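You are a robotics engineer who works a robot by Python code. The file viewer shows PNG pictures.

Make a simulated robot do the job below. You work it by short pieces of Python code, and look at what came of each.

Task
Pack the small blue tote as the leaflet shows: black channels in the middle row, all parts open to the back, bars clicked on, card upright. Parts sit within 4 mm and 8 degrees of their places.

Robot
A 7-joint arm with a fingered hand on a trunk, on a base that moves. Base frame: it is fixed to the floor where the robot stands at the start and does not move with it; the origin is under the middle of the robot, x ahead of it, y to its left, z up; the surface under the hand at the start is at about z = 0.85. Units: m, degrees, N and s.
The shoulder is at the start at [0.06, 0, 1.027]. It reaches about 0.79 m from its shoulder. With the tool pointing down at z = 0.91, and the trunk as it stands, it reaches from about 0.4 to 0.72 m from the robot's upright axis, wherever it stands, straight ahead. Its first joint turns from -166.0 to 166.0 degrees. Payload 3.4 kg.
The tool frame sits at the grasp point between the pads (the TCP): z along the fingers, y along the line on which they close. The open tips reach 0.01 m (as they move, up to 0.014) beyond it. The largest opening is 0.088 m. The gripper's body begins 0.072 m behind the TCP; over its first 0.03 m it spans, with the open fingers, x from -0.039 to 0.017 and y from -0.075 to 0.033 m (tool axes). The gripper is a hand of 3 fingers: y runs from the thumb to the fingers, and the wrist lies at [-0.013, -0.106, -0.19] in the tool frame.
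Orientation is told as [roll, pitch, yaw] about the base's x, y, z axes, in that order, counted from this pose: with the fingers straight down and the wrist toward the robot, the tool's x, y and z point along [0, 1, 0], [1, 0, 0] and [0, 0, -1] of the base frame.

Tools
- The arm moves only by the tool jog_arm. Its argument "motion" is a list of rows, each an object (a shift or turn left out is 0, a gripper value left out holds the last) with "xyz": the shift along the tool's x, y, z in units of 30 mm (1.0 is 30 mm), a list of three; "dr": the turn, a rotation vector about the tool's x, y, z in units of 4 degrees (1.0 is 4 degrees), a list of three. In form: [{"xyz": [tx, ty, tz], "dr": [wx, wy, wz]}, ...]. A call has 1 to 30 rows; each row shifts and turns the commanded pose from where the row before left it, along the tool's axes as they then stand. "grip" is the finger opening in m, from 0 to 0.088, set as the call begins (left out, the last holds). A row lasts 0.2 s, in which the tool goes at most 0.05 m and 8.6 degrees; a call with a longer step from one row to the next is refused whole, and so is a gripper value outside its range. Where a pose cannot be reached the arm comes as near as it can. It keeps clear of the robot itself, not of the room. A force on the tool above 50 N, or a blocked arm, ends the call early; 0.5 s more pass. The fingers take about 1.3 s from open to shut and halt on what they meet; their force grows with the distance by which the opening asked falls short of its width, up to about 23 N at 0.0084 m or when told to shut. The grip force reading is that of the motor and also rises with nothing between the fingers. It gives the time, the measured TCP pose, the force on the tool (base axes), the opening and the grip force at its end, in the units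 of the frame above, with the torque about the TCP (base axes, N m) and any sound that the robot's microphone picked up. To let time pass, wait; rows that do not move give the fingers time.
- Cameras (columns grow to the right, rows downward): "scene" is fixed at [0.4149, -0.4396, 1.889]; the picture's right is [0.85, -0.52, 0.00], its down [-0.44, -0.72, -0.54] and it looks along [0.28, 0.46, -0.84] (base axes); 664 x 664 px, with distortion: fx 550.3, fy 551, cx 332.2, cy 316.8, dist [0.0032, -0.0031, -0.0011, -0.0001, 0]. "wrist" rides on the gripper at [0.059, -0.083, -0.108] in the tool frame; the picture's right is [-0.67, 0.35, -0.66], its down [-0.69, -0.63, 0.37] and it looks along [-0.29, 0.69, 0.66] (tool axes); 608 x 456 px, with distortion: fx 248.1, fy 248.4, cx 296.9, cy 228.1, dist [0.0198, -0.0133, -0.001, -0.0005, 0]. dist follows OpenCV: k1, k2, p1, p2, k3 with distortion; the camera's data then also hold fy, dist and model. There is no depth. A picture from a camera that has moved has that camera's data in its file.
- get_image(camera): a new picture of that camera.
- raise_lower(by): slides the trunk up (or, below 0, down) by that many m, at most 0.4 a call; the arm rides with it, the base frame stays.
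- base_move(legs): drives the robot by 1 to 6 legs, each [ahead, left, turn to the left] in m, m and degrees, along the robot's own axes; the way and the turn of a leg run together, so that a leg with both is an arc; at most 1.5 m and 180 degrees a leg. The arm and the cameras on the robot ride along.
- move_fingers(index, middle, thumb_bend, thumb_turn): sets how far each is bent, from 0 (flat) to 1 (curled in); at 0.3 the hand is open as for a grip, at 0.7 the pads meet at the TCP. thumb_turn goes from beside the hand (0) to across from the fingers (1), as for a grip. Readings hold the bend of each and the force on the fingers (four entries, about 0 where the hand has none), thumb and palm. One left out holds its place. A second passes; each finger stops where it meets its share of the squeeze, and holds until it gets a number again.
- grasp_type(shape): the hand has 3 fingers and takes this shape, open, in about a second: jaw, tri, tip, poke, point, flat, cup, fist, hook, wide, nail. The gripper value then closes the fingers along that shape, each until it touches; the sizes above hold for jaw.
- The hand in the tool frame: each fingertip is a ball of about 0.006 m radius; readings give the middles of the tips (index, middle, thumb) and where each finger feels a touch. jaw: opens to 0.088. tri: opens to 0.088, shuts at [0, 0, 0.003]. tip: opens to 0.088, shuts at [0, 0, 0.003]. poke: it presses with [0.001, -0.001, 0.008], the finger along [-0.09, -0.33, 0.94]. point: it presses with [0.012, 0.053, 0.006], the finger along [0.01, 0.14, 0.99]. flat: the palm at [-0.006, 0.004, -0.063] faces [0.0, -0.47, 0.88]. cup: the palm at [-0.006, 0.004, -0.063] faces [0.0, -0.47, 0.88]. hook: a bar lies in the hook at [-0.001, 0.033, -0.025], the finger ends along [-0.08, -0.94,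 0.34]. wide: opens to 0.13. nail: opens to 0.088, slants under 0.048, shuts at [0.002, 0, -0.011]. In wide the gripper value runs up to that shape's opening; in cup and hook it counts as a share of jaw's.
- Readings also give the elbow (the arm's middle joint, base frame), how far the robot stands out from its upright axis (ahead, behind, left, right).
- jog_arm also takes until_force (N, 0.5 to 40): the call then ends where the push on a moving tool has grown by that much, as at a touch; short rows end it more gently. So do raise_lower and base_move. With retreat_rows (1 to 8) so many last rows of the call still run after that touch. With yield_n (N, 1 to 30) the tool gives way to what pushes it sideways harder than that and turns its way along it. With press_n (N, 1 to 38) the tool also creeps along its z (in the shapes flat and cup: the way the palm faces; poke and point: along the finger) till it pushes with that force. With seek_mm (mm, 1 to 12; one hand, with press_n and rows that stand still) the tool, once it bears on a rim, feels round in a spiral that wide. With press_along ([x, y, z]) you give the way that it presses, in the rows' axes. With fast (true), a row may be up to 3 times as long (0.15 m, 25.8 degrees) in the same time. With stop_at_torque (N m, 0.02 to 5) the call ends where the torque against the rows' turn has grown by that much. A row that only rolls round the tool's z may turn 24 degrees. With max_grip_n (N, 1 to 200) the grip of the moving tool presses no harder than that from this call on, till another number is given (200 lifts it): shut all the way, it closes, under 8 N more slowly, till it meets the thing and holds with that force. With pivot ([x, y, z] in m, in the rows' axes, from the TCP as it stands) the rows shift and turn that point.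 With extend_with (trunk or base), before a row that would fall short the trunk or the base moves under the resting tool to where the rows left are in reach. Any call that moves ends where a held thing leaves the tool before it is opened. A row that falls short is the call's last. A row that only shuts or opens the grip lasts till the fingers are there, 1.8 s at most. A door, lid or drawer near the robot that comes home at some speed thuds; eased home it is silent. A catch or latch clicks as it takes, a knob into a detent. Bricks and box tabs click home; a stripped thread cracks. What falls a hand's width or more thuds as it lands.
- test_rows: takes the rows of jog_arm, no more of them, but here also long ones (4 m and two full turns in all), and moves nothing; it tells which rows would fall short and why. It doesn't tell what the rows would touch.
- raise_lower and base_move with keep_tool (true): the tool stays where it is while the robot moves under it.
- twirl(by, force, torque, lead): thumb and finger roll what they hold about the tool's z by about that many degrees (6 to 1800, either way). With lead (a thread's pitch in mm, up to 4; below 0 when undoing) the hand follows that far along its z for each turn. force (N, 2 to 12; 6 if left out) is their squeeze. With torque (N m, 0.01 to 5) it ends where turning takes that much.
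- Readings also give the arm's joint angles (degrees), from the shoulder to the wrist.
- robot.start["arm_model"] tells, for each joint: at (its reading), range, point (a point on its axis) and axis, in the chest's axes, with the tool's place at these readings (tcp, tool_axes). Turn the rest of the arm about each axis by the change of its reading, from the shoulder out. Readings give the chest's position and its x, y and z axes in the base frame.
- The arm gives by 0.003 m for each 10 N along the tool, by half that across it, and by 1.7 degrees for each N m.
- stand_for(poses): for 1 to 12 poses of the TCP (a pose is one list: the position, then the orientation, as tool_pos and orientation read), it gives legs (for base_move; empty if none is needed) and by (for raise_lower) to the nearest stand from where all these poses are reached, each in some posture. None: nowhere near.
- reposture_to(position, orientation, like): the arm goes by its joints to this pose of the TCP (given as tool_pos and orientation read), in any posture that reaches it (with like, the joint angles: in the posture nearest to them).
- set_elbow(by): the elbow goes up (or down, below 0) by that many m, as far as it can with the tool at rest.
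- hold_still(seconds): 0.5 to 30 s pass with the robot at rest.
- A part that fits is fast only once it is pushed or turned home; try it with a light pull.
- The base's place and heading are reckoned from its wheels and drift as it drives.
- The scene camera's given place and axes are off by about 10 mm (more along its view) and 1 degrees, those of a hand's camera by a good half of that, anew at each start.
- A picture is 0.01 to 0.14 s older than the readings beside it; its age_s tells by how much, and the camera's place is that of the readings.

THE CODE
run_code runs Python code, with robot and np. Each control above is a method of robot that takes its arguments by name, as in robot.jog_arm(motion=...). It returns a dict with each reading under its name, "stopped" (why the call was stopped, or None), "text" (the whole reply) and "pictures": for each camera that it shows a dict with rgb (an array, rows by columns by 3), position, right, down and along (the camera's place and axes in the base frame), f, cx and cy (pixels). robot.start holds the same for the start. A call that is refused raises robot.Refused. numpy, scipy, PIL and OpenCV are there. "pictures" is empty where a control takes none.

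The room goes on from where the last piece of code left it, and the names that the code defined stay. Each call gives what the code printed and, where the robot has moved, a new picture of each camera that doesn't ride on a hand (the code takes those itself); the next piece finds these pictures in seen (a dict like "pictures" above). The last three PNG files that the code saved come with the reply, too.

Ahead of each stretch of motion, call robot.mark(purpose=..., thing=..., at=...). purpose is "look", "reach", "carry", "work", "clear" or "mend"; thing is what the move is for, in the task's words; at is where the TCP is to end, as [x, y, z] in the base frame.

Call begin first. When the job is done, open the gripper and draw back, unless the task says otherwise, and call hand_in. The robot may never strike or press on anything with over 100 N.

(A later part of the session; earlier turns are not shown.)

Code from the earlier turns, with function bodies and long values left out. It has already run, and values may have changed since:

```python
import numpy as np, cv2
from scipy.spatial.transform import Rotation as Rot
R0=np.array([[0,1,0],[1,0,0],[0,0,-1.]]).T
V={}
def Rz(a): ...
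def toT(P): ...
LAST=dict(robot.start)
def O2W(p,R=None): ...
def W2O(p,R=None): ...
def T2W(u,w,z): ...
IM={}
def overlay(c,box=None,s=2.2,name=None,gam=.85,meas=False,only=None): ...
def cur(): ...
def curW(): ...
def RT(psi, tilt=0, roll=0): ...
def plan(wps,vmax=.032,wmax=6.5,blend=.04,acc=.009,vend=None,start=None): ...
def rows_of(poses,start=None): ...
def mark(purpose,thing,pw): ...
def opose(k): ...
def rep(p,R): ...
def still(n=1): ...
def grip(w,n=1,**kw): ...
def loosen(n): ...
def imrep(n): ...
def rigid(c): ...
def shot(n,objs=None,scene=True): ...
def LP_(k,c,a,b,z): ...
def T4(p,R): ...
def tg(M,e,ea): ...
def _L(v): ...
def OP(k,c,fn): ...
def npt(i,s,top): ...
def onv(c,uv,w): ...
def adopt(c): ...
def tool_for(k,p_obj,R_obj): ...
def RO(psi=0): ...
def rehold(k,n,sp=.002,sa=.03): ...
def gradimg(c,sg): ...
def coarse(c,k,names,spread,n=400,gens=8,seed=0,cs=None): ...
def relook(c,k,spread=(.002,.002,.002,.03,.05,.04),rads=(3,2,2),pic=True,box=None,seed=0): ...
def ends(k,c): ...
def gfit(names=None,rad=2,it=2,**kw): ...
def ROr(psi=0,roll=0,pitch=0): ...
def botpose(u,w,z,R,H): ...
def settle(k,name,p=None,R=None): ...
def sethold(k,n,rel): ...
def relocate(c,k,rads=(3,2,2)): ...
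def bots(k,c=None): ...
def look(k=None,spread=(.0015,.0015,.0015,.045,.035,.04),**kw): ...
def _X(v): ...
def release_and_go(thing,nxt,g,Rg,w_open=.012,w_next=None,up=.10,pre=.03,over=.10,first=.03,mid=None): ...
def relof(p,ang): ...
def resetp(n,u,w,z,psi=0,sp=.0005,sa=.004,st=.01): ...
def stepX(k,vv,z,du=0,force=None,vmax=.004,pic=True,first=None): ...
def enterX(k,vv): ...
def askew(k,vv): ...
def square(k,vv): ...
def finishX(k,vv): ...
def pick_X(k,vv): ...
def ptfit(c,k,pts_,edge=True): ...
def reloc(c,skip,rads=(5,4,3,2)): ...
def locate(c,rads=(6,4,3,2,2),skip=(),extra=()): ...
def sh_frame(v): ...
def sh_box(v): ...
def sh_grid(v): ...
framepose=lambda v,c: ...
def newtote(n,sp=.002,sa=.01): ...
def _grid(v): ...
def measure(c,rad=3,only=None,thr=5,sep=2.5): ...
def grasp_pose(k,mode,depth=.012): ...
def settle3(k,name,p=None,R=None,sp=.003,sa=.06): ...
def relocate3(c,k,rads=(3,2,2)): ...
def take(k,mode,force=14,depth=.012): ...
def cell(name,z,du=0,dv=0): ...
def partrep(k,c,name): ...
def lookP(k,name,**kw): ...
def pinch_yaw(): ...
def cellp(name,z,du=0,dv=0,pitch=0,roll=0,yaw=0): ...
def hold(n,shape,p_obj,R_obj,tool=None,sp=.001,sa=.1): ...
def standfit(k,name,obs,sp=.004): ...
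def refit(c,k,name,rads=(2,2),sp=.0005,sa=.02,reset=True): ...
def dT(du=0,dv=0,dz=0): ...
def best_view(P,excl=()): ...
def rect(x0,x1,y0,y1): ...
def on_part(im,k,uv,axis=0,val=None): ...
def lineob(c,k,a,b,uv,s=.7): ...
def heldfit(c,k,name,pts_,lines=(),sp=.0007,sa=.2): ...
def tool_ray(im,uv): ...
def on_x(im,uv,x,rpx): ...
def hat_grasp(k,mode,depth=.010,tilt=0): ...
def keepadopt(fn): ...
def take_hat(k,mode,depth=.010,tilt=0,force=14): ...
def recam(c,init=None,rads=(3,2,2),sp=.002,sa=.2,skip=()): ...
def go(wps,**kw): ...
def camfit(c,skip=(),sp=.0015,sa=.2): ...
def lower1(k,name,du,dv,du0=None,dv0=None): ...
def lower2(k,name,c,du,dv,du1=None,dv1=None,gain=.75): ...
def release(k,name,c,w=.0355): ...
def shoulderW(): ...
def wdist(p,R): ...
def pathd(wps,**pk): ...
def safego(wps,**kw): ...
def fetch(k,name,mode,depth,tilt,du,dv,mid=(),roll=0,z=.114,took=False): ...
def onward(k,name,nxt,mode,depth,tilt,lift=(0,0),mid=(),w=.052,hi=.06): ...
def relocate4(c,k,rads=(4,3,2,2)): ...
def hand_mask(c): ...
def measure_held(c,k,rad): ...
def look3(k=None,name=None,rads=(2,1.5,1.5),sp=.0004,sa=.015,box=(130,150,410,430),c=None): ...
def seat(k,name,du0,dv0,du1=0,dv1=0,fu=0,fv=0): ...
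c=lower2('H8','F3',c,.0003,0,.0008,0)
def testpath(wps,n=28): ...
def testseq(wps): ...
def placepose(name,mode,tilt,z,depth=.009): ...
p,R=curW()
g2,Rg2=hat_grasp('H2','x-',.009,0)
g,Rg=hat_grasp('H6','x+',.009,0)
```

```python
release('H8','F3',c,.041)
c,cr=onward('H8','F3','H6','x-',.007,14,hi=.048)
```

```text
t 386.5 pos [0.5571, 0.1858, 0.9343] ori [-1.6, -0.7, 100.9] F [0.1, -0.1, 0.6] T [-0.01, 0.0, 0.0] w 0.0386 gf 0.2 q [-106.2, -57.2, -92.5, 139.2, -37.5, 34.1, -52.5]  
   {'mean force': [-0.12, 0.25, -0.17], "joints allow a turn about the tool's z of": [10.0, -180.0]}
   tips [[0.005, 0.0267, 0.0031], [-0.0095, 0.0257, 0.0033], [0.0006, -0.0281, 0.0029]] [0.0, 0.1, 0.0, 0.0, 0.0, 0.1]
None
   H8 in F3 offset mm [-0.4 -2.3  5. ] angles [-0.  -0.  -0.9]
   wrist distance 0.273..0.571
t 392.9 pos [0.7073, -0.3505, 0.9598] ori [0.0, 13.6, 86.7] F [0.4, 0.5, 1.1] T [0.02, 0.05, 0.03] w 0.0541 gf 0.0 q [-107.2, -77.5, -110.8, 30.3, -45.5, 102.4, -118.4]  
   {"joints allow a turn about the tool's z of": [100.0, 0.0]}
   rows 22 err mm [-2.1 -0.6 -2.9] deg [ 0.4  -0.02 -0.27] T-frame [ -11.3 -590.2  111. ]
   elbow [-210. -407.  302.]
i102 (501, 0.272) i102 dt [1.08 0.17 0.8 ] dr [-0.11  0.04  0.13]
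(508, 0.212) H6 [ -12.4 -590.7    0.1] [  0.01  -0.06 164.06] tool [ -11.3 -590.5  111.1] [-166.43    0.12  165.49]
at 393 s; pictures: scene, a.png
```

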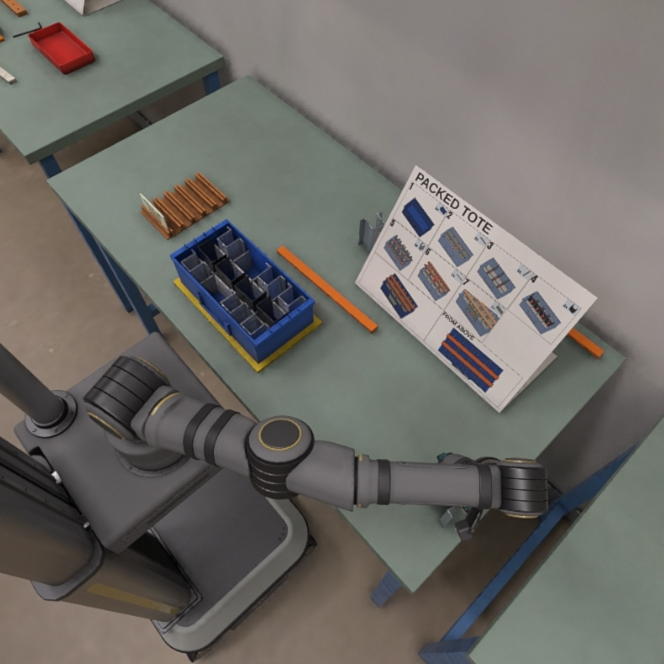

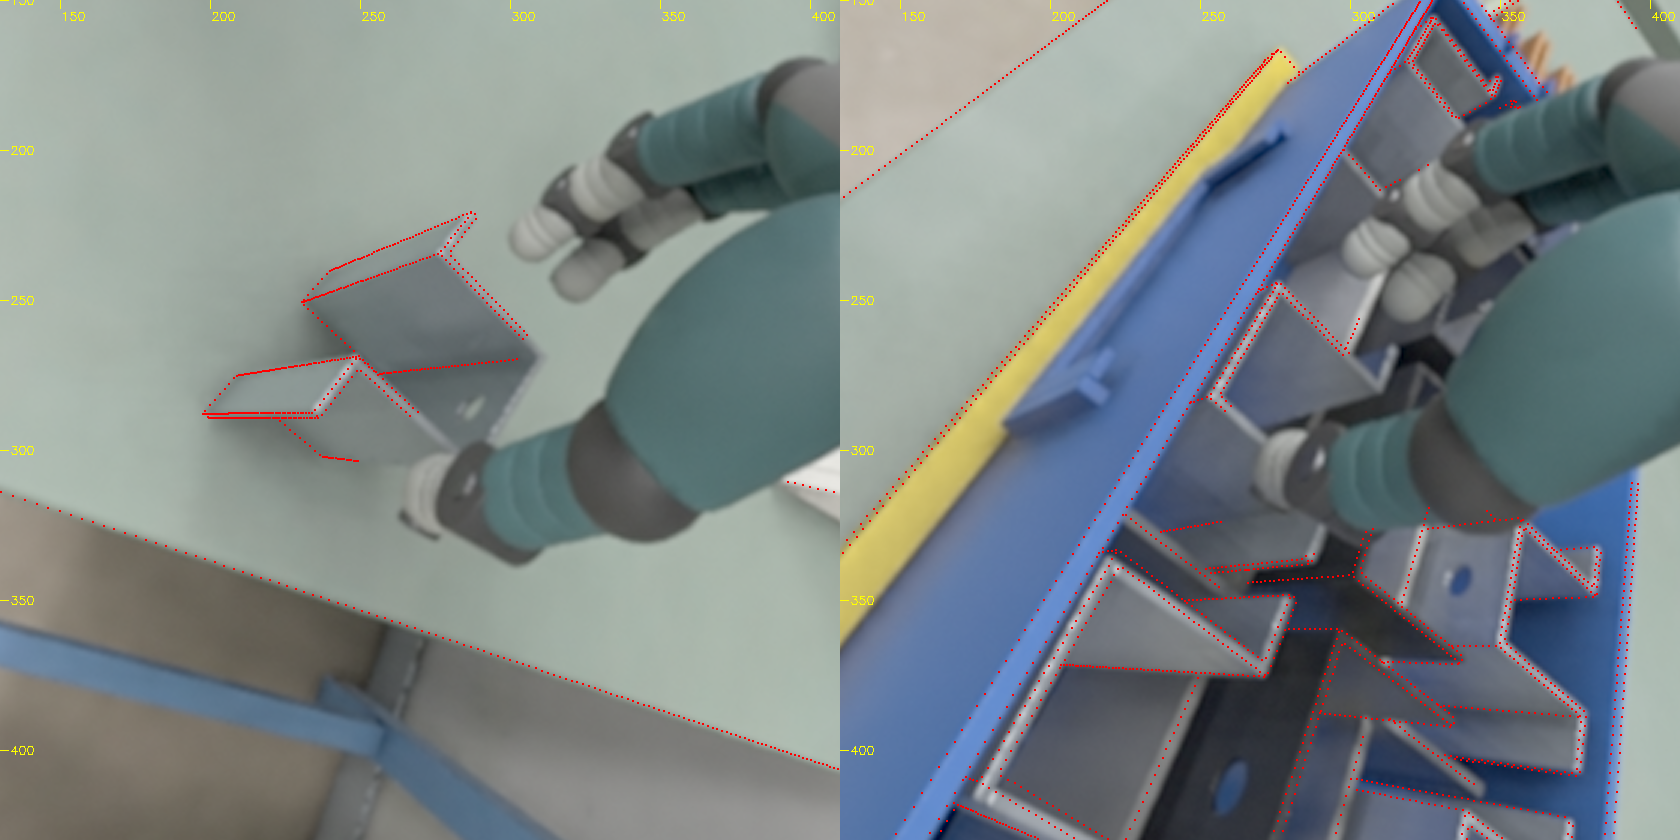

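```python
take_hat('H6','x-',.007,14)
p,R=curW(); k,name='H6','F2'
pe,Re=tool_for(k,*cellp(name,.114,.002,-.002,roll=-3))
mark('carry','grey bracket',tool_for(k,*cell(name,0.005))[0])
safego([(p+dT(0,.005,.03),R),(T2W(.03,-.42,.19),RT(30,13)),(T2W(.04,-.24,.222),RT(-20,12)),(pe+dT(.008,-.025,.016),Re),(pe,Re)],blend=.04,wmax=7.5)
print('   elbow',(toT(O2W(np.array(LAST['elbow'])))[0]*1000).round(0))
c=look3(k,name,rads=(5,4,3,2,2),sp=.001,sa=.04)
```

```text
t 394.8 pos [0.7062, -0.3494, 0.9326] ori [0.2, 14.0, 85.7] F [0.6, 0.1, -0.7] T [-0.04, 0.05, -0.04] w 0.0541 gf 0.0 q [-104.3, -77.5, -114.8, 37.4, -42.4, 96.3, -116.7]  
   {"joints allow a turn about the tool's z of": [90.0, -10.0]}
   rows 5 err mm [-1.7  1.2 -0.1] deg [0.02 0.13 0.36] T-frame [ -12.1 -588.9   83.8]
t 396.4 pos [0.706, -0.348, 0.9331] ori [0.1, 14.0, 85.7] F [-0.4, -0.9, 0.8] T [0.04, 0.05, 0.02] w 0.0314 gf 14.5 q [-104.4, -77.5, -114.8, 37.3, -42.4, 96.4, -116.7]  
   {'mean force': [-0.16, -0.29, 0.12], 'touch': [[0.0049, 0.0149, 0.0042], [-0.0081, 0.0148, 0.0039], [0.0002, -0.0204, 0.0017]], "joints allow a turn about the tool's z of": [90.0, -10.0]}
   tips [[0.0051, 0.0188, 0.0028], [-0.0096, 0.0185, 0.0031], [-0.0001, -0.0244, 0.002]] [6.6, 3.5, 0.0, 0.0, 10.2, 0.0]
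   grip point in hand [-0.6 -2.3  4. ] tips mid y -2.9
   wrist distance 0.322..0.563
t 403.1 pos [0.5579, 0.2548, 1.0452] ori [0.1, 10.7, -78.5] F [-0.3, 0.1, -1.2] T [0.0, -0.01, 0.04] w 0.0279 gf 14.1 q [-48.9, 10.2, -2.5, 105.8, -17.8, 83.5, 140.6]  
   {'touch': [[0.0047, 0.0146, 0.004], [-0.0101, 0.0145, 0.0045], [0.0, -0.0189, 0.0026]], "joints allow a turn about the tool's z of": [90.0, -340.0]}
   rows 28 err mm [ 6.1 -0.  -1.9] deg [-0.27 -0.14 -0.13] T-frame [-39.9  32.6 196.4]
   elbow [-260. -111.  506.]
i103 (1599, 0.334) i103 dt [-0.45  0.42 -0.04] dr [-0.    0.13  0.01]
   good 0.52 [7.9, 5.3, 0.0, 0.1, 13.2, 0.0] turn in hand [3.7 0.7 0.2]
   H6 in F2 offset mm [  8.    3.2 111.7] angles [ 0.5 -0.6 -0.4]
at 403 s; pictures: scene, a.png
```

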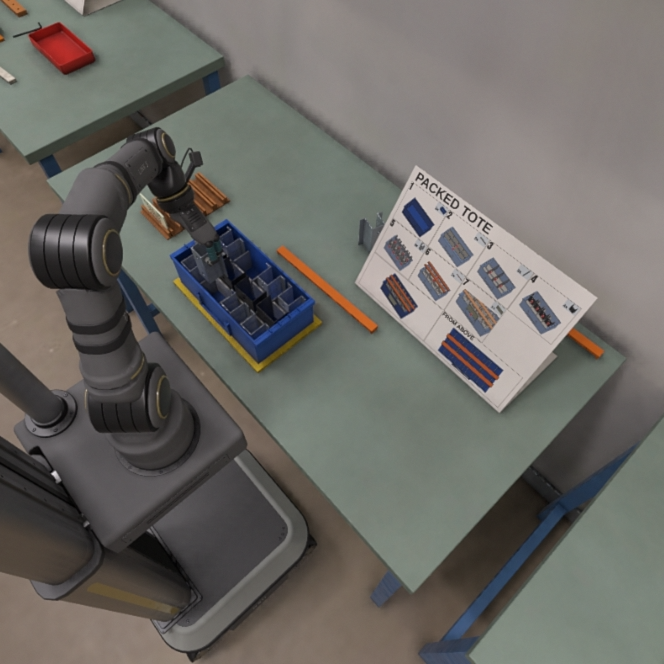

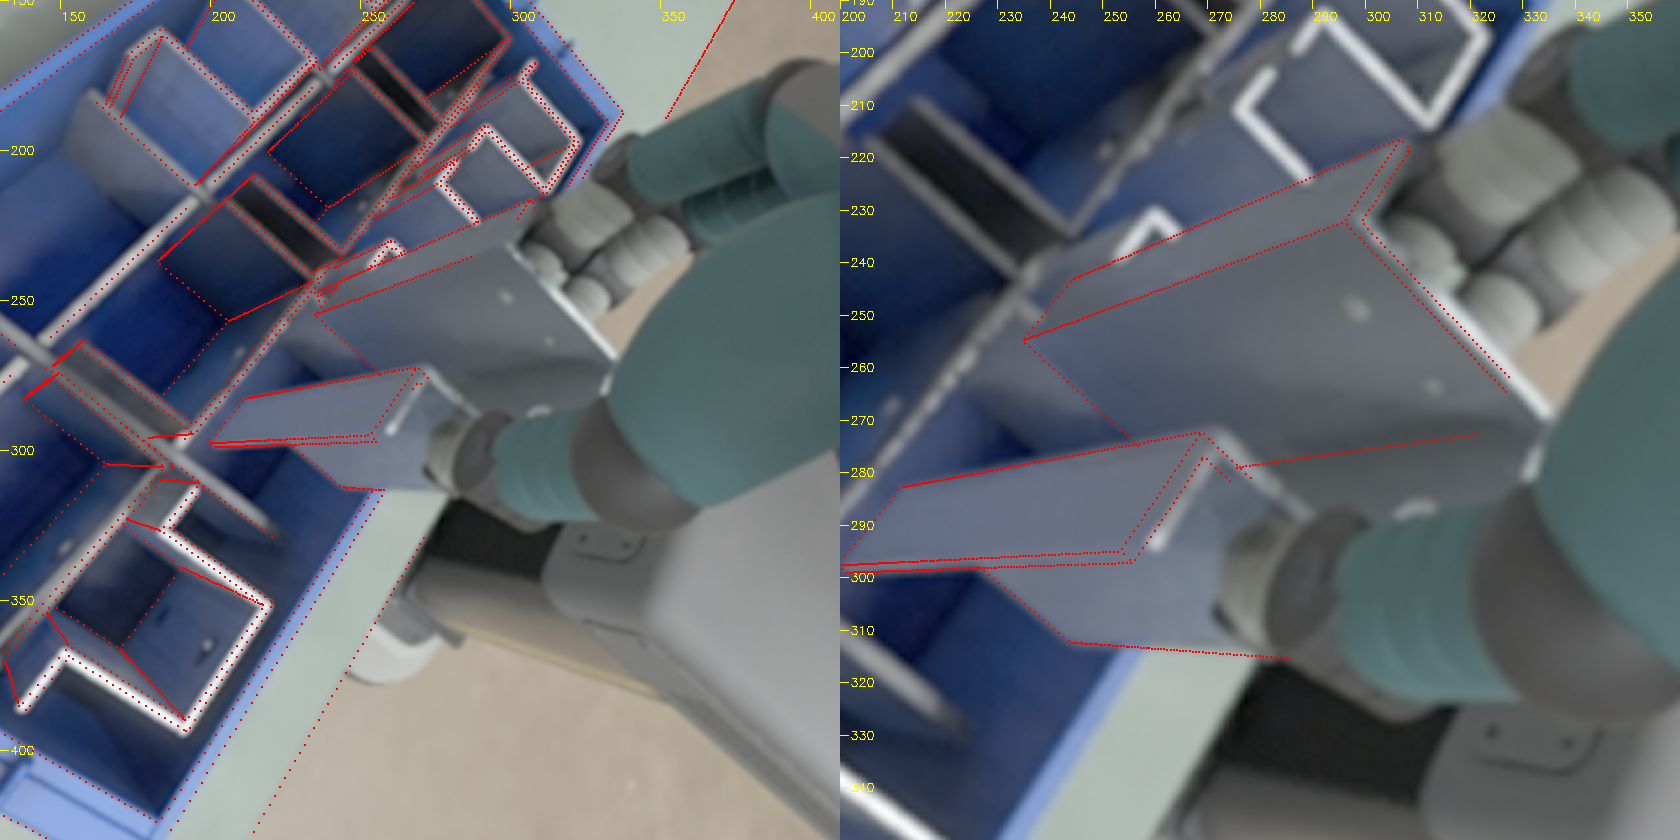

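```python
HD2,HW2,HF2,HH=V['HD']/2,V['HW']/2,V['HF']/2,V['HH']
heldfit(c,'H6','F2',[((HD2-.001,HF2,HH),(259.5,294.5)),((HD2-.001,HW2-.001,HH),(272,273.5)),((HD2-.001,-HW2+.001,HH),(298.5,232)),((-HD2+.001,-HW2+.001,HH),(335.5,270)),((HD2-.001,HF2,0),(200,298)),((-HD2,HW2,0),(243.5,312))],sp=.0015)
c=look3('H6','F2',rads=(1.5,1.5),c=c)
```

```text
[array([-1.4,  0.5]), array([ 0.7, -0.2]), array([ 1.4, -0.4]), array([-0.5, -0.3]), array([0.1, 0.4]), array([-0.1, -0.1])]
   H6 in F2 offset mm [  8.7   3.3 111.6] angles [ 1.6 -1.5 -0.1]
[[-58.9   9.1 110.3]
 [-58.8  66.9 111.9]
 [-20.9   9.  111.3]
 [-20.8  66.8 112.9]]
i103 (1613, 0.342) i103 dt [-0.55  0.78 -0.24] dr [-0.07  0.12  0.05]
   good 0.61 [7.9, 5.3, 0.0, 0.1, 13.2, 0.0] turn in hand [ 4.6  1.3 -0.3]
   H6 in F2 offset mm [  8.3   3.8 112.3] angles [ 1.3 -1.3 -0.1]
at 403 s; pictures: a.png
```

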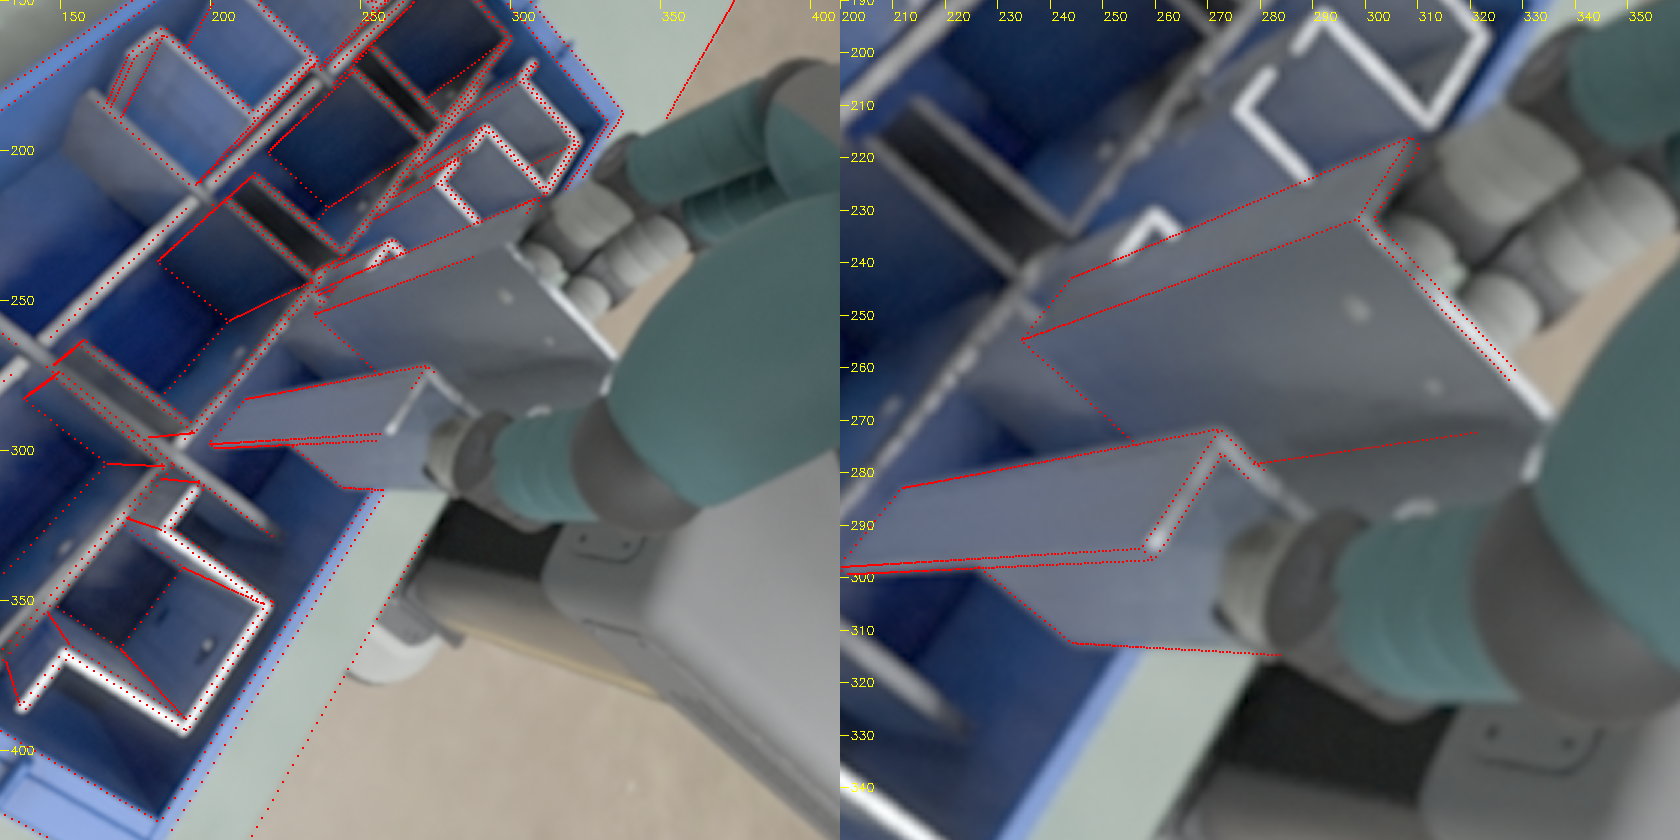

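```python
c=lower1('H6','F2',.001,.0005,.002,.0005)
```

```text
t 404.8 pos [0.5516, 0.2538, 1.0043] ori [-1.0, 9.4, -78.7] F [0.3, 0.3, -2.2] T [0.0, -0.01, -0.04] w 0.0279 gf 13.8 q [-52.8, 14.4, -6.1, 109.1, -17.0, 78.2, 142.2]  
   {'touch': [[0.0046, 0.0154, 0.0034], [-0.01, 0.0154, 0.0039], [0.0001, -0.0196, 0.0022]], "joints allow a turn about the tool's z of": [90.0, -100.0]}
   rows 7 err mm [-0.1  0.6  0.2] deg [ 0.09 -0.35 -0.12] T-frame [-46.3  32.9 155.5]
i104 (1757, 0.421) i104 dt [-1.78  0.52 -0.22] dr [-0.08 -0.09  0.07]
   good 0.64 [8.0, 5.2, 0.0, 0.0, 13.3, 0.0] turn in hand [ 0.2  0.  -0.2]
   H6 in F2 offset mm [ 0.2  2.  71.1] angles [ 0.1 -0.5  0.2]
at 405 s; pictures: scene, a.png
```

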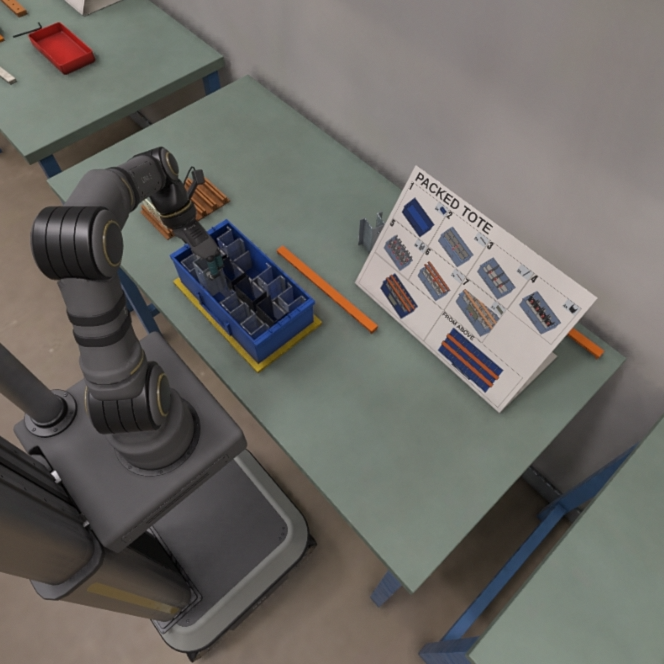

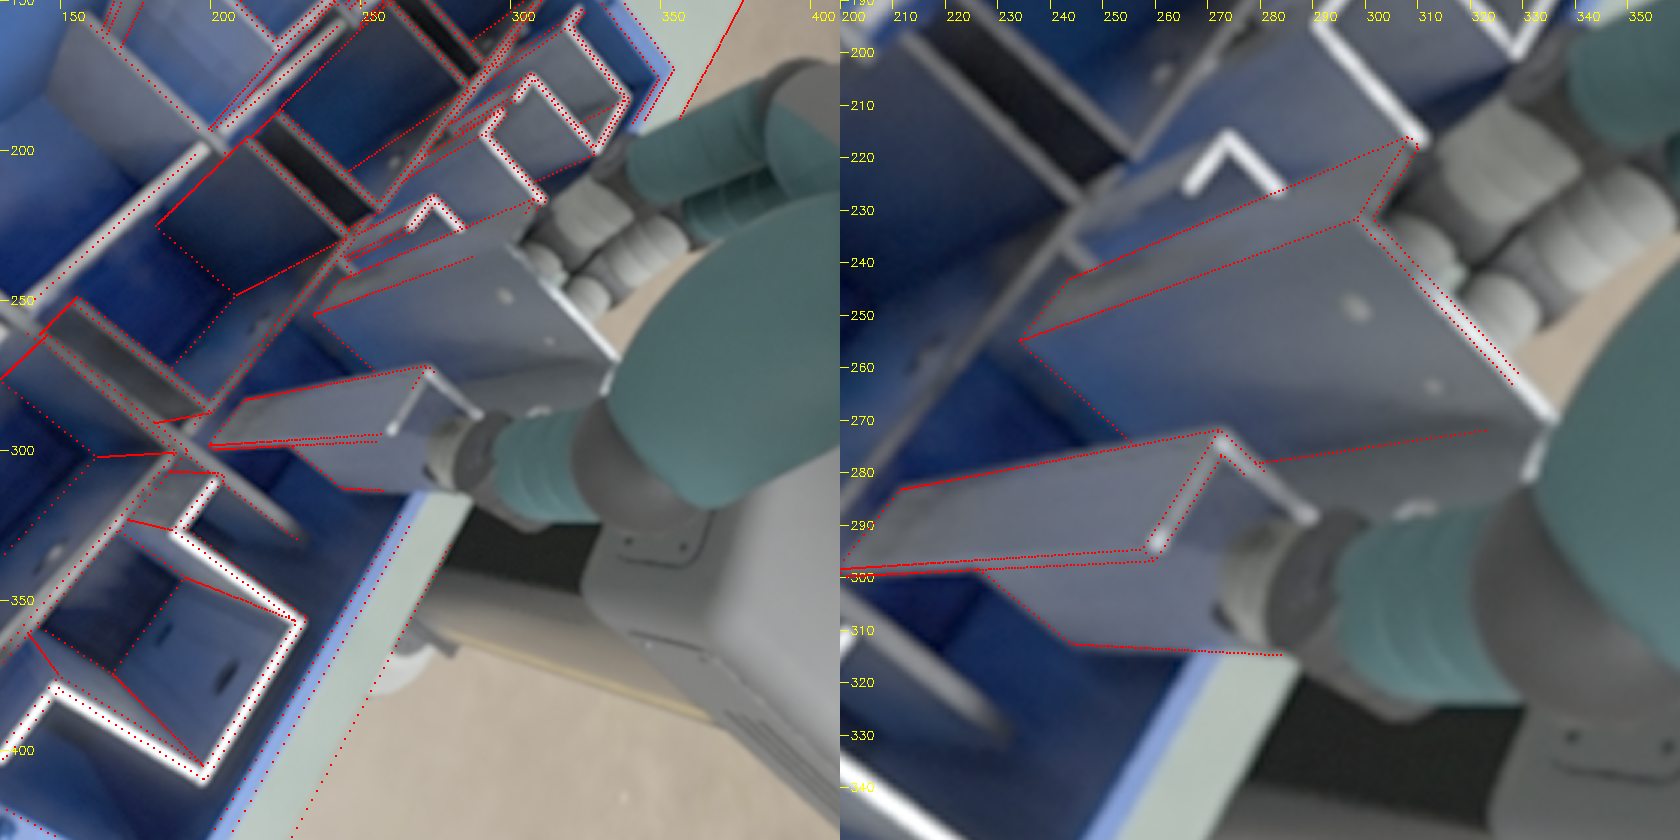

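```python
c=lower2('H6','F2',c,0,0,.0003,0,gain=.6)
```

```text
t 408.8 pos [0.5503, 0.2505, 0.938] ori [-1.0, 9.5, -78.7] F [0.3, -0.6, -1.1] T [-0.02, -0.01, 0.04] w 0.0284 gf 14.4 q [-52.6, 21.9, -5.9, 112.8, -17.2, 67.3, 145.4] STOP stopped in row 16: the force on the tool changed by as much as was asked; the commanded pose now lies on the row's line, as far along as the tool got
   {'touch': [[0.0048, 0.0146, 0.0037], [-0.0086, 0.0146, 0.0032], [0.0011, -0.0212, 0.0018]], "joints allow a turn about the tool's z of": [100.0, -80.0], 'stopped in row 16': "the force on the tool changed by as much as was asked; the commanded pose now lies on the row's line, as far along as the tool got"}
   rows 16 err mm [ 0.  -2.4  2.9] deg [ 0.14  0.09 -0.1 ] T-frame [-48.2  29.9  89.2]
i105 (1505, 0.405) i105 dt [ 0.13  0.62 -0.03] dr [0.05 0.07 0.01]
   good 0.49 [8.3, 4.9, 0.0, 0.0, 13.1, 0.0] turn in hand [-0.4 -0.   0.7]
   H6 in F2 offset mm [-0.9 -1.1  4.7] angles [-0.1 -0.2 -0.5]
at 409 s; pictures: scene, a.png
```

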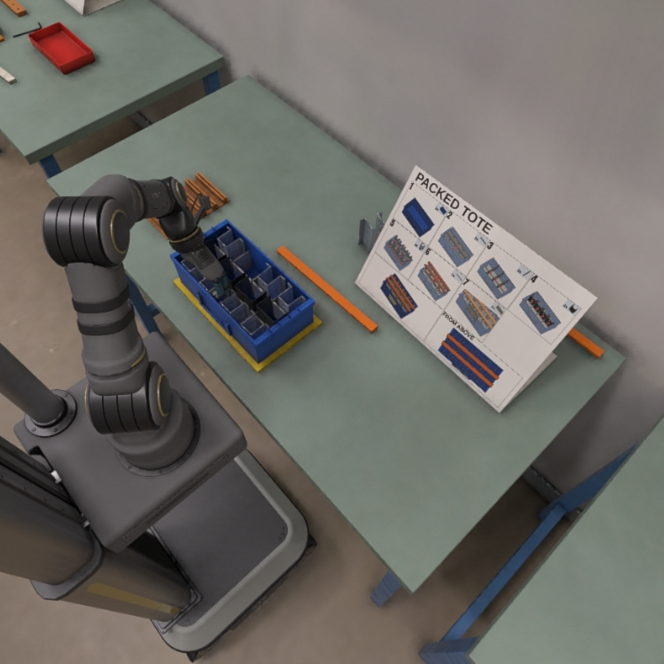

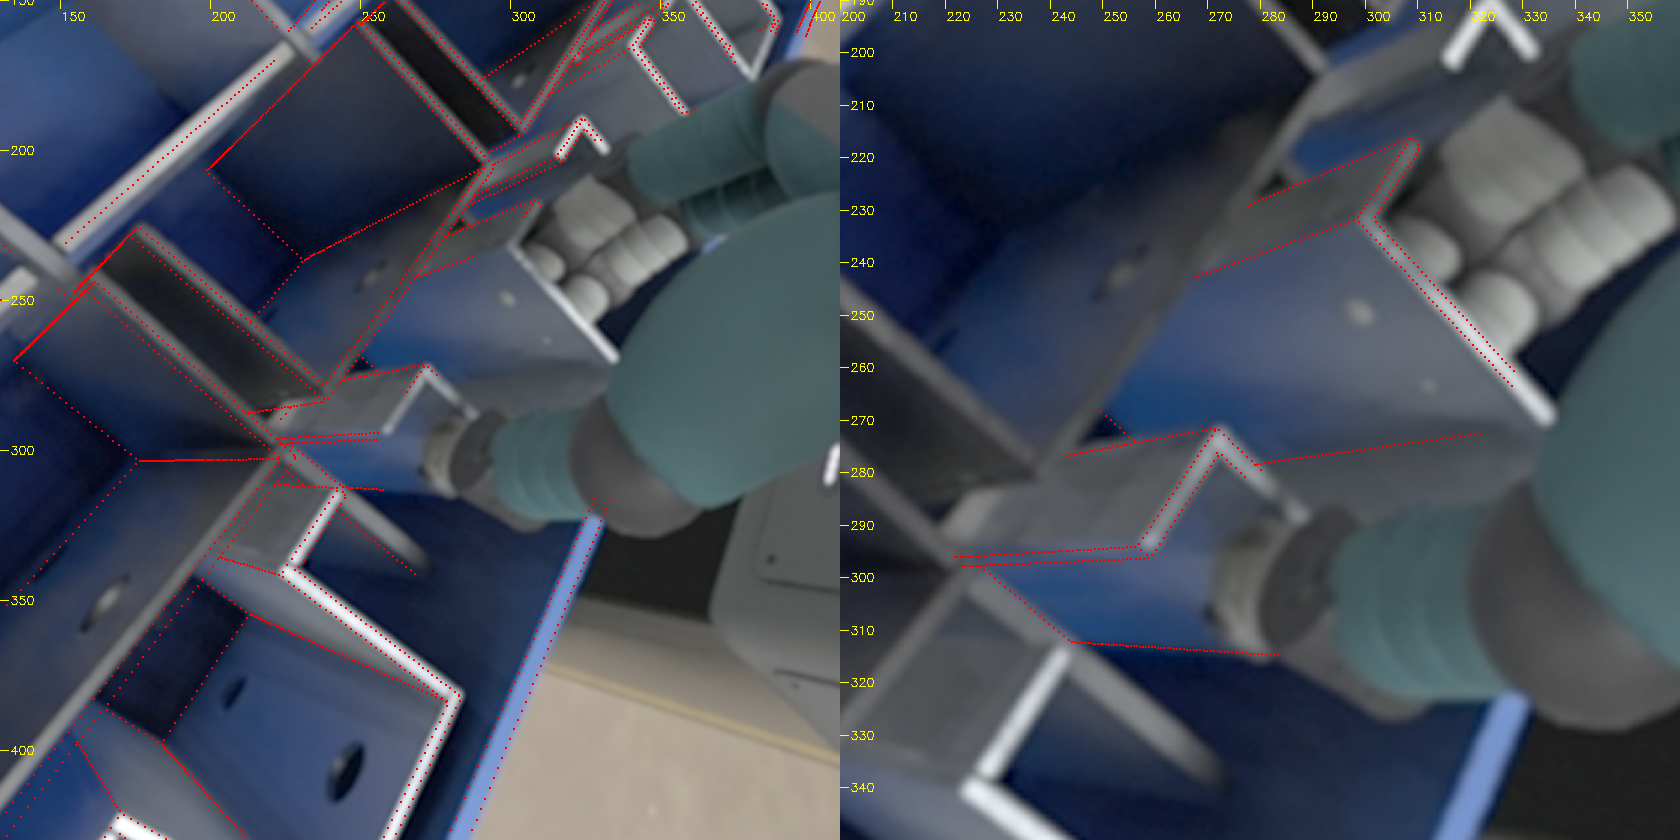

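```python
HROLL=[0]
def hat_grasp(k,mode,depth=.010,tilt=0):
    p,R=opose(k); off,dy={'x+':(-.004,90),'x-':(-.002,-90)}[mode]
    Rg=R@Rz(np.radians(dy))@Rot.from_euler('xy',[HROLL[0],tilt],degrees=True).as_matrix()@R0
    return p+R@[off,0,V['HH']-depth-.003]-Rg@[0,0,.003],Rg
HROLL[0]=-10
g,Rg=hat_grasp('H2','x-',.009,0)
print([(toT(g+Rg@np.array([x,y,z]))[0]*1000).round(0).tolist() for x in (-.039,) for y in (-.075,.033) for z in (-.072,-.102)])
release('H6','F2',c,.040)
c,cr=onward('H6','F2','H2','x-',.009,0,mid=[(g+dT(-.07,.05,.065),Rg)],hi=.05)
```

```text
[[242.0, -79.0, 160.0], [244.0, -74.0, 189.0], [346.0, -110.0, 160.0], [347.0, -105.0, 189.0]]
t 410.4 pos [0.5506, 0.2508, 0.9375] ori [-0.9, 9.5, -78.7] F [0.1, -0.2, 0.1] T [-0.03, 0.0, -0.01] w 0.0403 gf 0.1 q [-52.6, 22.1, -5.9, 112.7, -17.2, 67.2, 145.4]  
   {'mean force': [-0.11, 0.22, -0.07], "joints allow a turn about the tool's z of": [100.0, -80.0]}
   tips [[0.0048, 0.0266, 0.0028], [-0.0093, 0.0259, 0.0029], [0.0007, -0.0274, 0.0031]] [0.0, 0.0, 0.0, 0.0, 0.0, 0.1]
None
   H6 in F2 offset mm [-1.6 -0.4  5.1] angles [ 0.  -0.  -0.8]
   wrist distance 0.382..0.560
t 416.5 pos [0.9327, 0.2173, 0.958] ori [-10.3, 0.4, -5.4] F [0.2, 0.0, 0.4] T [-0.02, -0.03, 0.03] w 0.0523 gf 0.1 q [-15.6, 63.1, -0.8, 41.8, -32.7, 51.1, 43.6]  
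   {"joints allow a turn about the tool's z of": [10.0, -50.0]}
   rows 19 err mm [-0.8 -1.9 -2.7] deg [-0.26  0.43 -0.14] T-frame [320.4 -77.2 109.2]
   elbow [ -76. -107.  347.]
i106 (284, 0.196) i106 dt [-0.18  0.37 -0.55] dr [0.09 0.11 0.05]
(283, 0.138) H2 [322.6 -74.2  -0. ] [-0.04 -0.02 73.33] tool [319.9 -76.9 109.3] [-179.55   10.15   73.41]
at 417 s; pictures: scene, a.png
```

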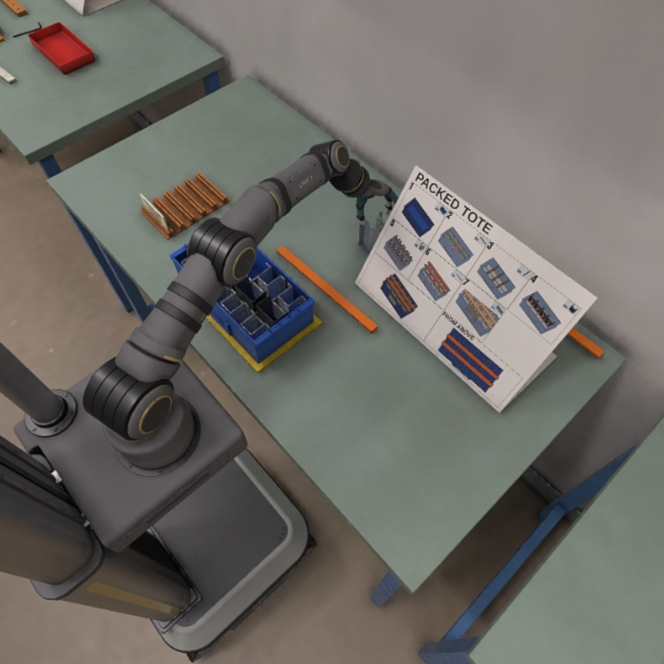

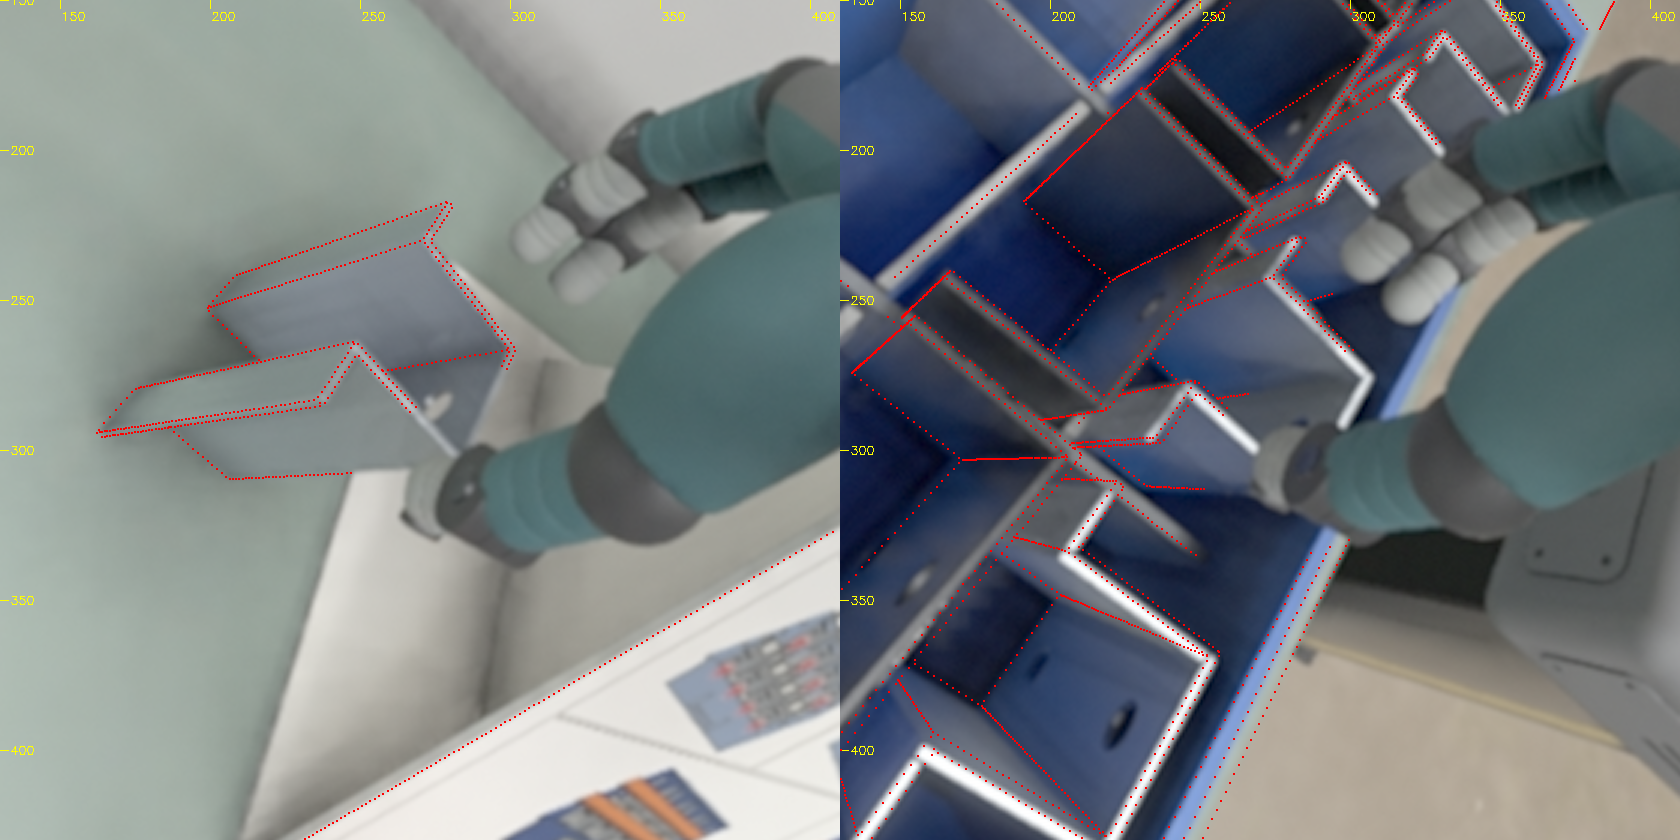

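```python
cH2=c
overlay(c,None,2.6,name='a.png',gam=.9)
overlay(IM['i49'],None,2.6,name='b.png',gam=.9)
```

```text
at 417 s; pictures: a.png, b.png
```

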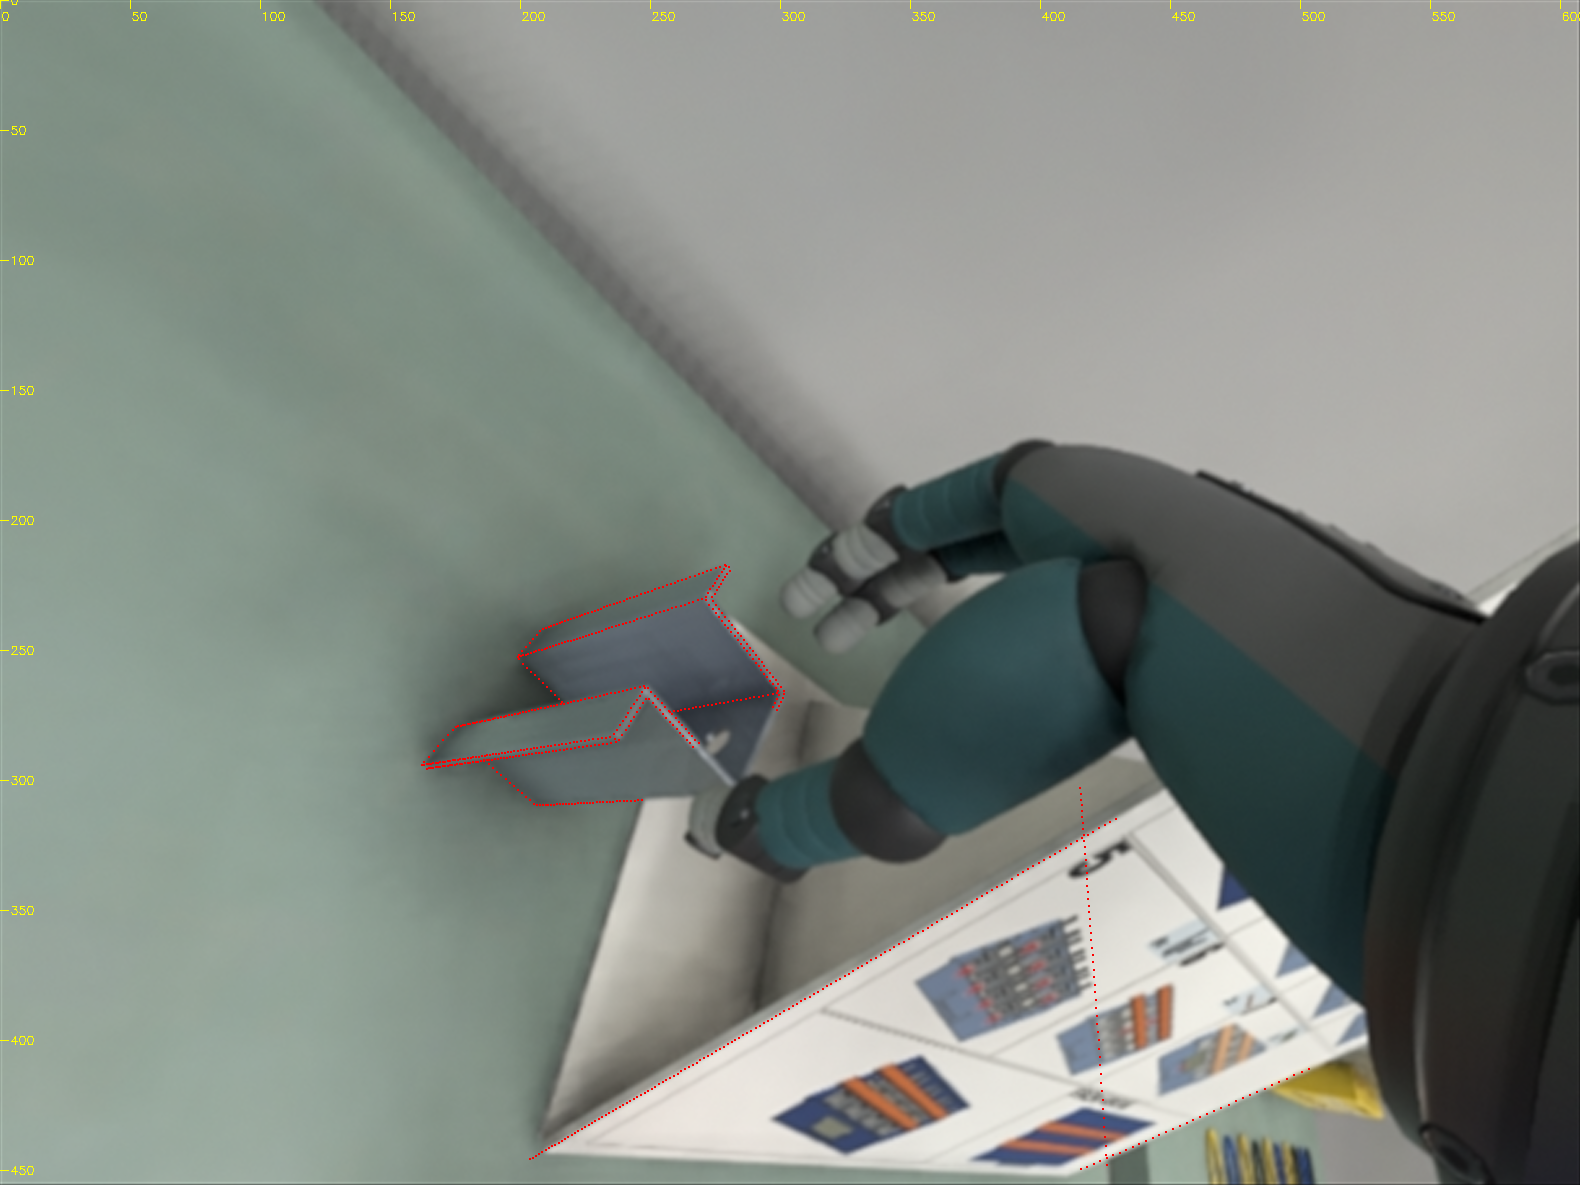

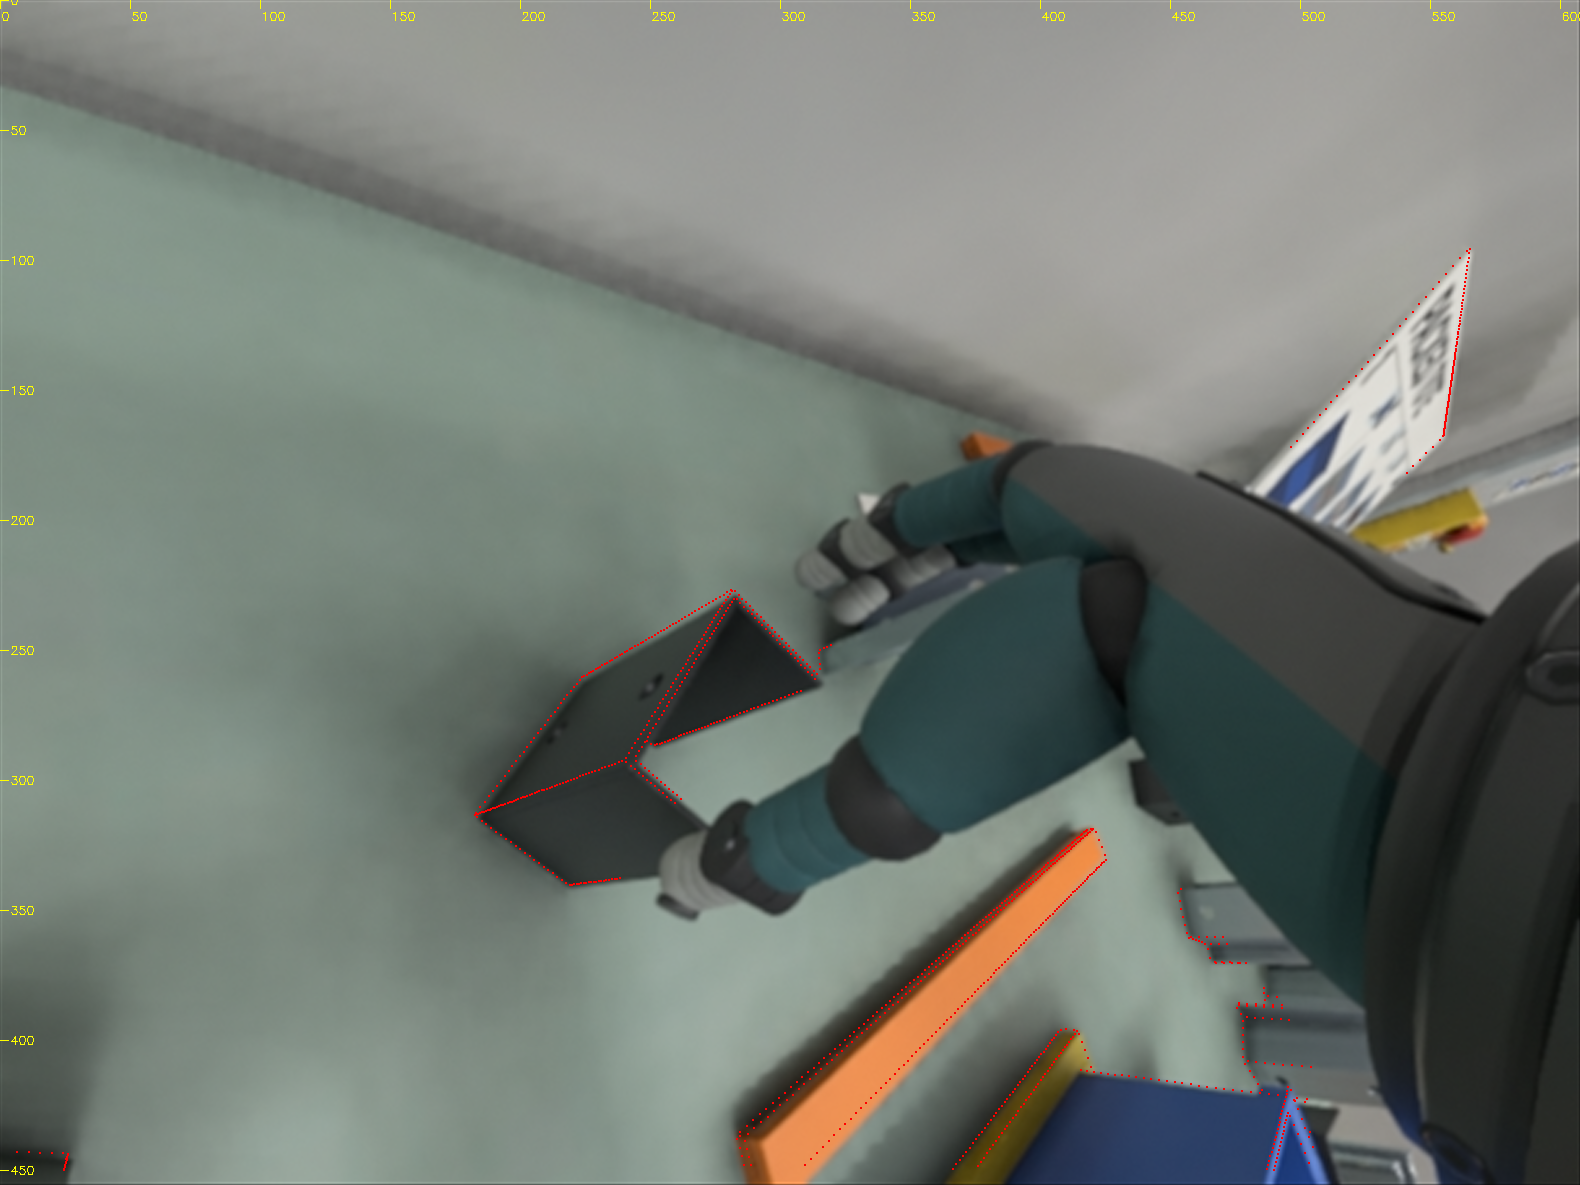

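```python
take_hat('H2','x-',.009,0)
p,R=curW(); k,name='H2','B2'
pe,Re=tool_for(k,*cellp(name,.114,-.002,0))
mark('carry','grey bracket',tool_for(k,*cell(name,0.005))[0])
safego([(p+dT(0,.002,.03),R),(T2W(.24,-.02,.18),R),(pe+dT(.045,-.005,.016),Re),(pe,Re)],blend=.03,wmax=7.5)
c=look3(k,name,rads=(5,4,3,2,2),sp=.001,sa=.04)
```

```text
t 417.9 pos [0.9337, 0.2204, 0.9316] ori [-10.1, -0.4, -5.5] F [-0.4, 0.4, 0.0] T [-0.01, 0.0, 0.02] w 0.0523 gf 0.1 q [-16.4, 65.8, -2.1, 42.4, -33.5, 47.9, 46.4]  
   {"joints allow a turn about the tool's z of": [10.0, -50.0]}
   rows 5 err mm [-0.4  1.2  0.9] deg [-0.16 -0.34 -0.06] T-frame [322.  -74.3  82.8]
t 419.5 pos [0.9337, 0.2202, 0.9315] ori [-10.1, -0.4, -5.6] F [-0.4, -0.2, 0.0] T [0.04, -0.01, 0.02] w 0.0276 gf 14.4 q [-16.4, 65.8, -2.1, 42.5, -33.5, 47.8, 46.4]  
   {'mean force': [0.04, 0.06, 0.13], 'touch': [[0.0047, 0.0164, 0.0033], [-0.0092, 0.0159, 0.0025], [0.0004, -0.0176, 0.0029]], "joints allow a turn about the tool's z of": [10.0, -50.0]}
   tips [[0.0044, 0.0192, 0.0034], [-0.0094, 0.0191, 0.0031], [-0.0005, -0.0227, 0.0025]] [8.4, 4.4, 0.0, 0.0, 13.2, 0.1]
   grip point in hand [1.2 0.4 3.6] tips mid y -1.8
   wrist distance 0.506..0.557
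t 424.3 pos [0.6427, 0.2738, 1.0472] ori [-10.2, 0.0, -78.8] F [-0.1, 0.3, -1.7] T [-0.01, 0.01, 0.01] w 0.0271 gf 14.0 q [-45.4, 37.0, -9.2, 70.7, -18.8, 102.3, 123.4]  
   {'touch': [[0.0055, 0.0148, 0.0025], [-0.0091, 0.0151, 0.0035], [-0.001, -0.0191, 0.0016]], "joints allow a turn about the tool's z of": [20.0, -250.0]}
   rows 20 err mm [ 1.2 -0.1  1.7] deg [0.34 0.14 0.13] T-frame [ 47.   34.7 198.4]
i107 (1201, 0.261) i107 dt [-0.38  1.36 -1.14] dr [-0.16  0.12  0.08]
   good 0.72 [8.3, 5.9, 0.0, 0.0, 14.2, 0.0] turn in hand [ 0.3  0.3 -1.4]
   H2 in B2 offset mm [ -2.1   3.1 115.6] angles [ 0.7 -0.1  1.6]
at 424 s; pictures: scene, a.png
```

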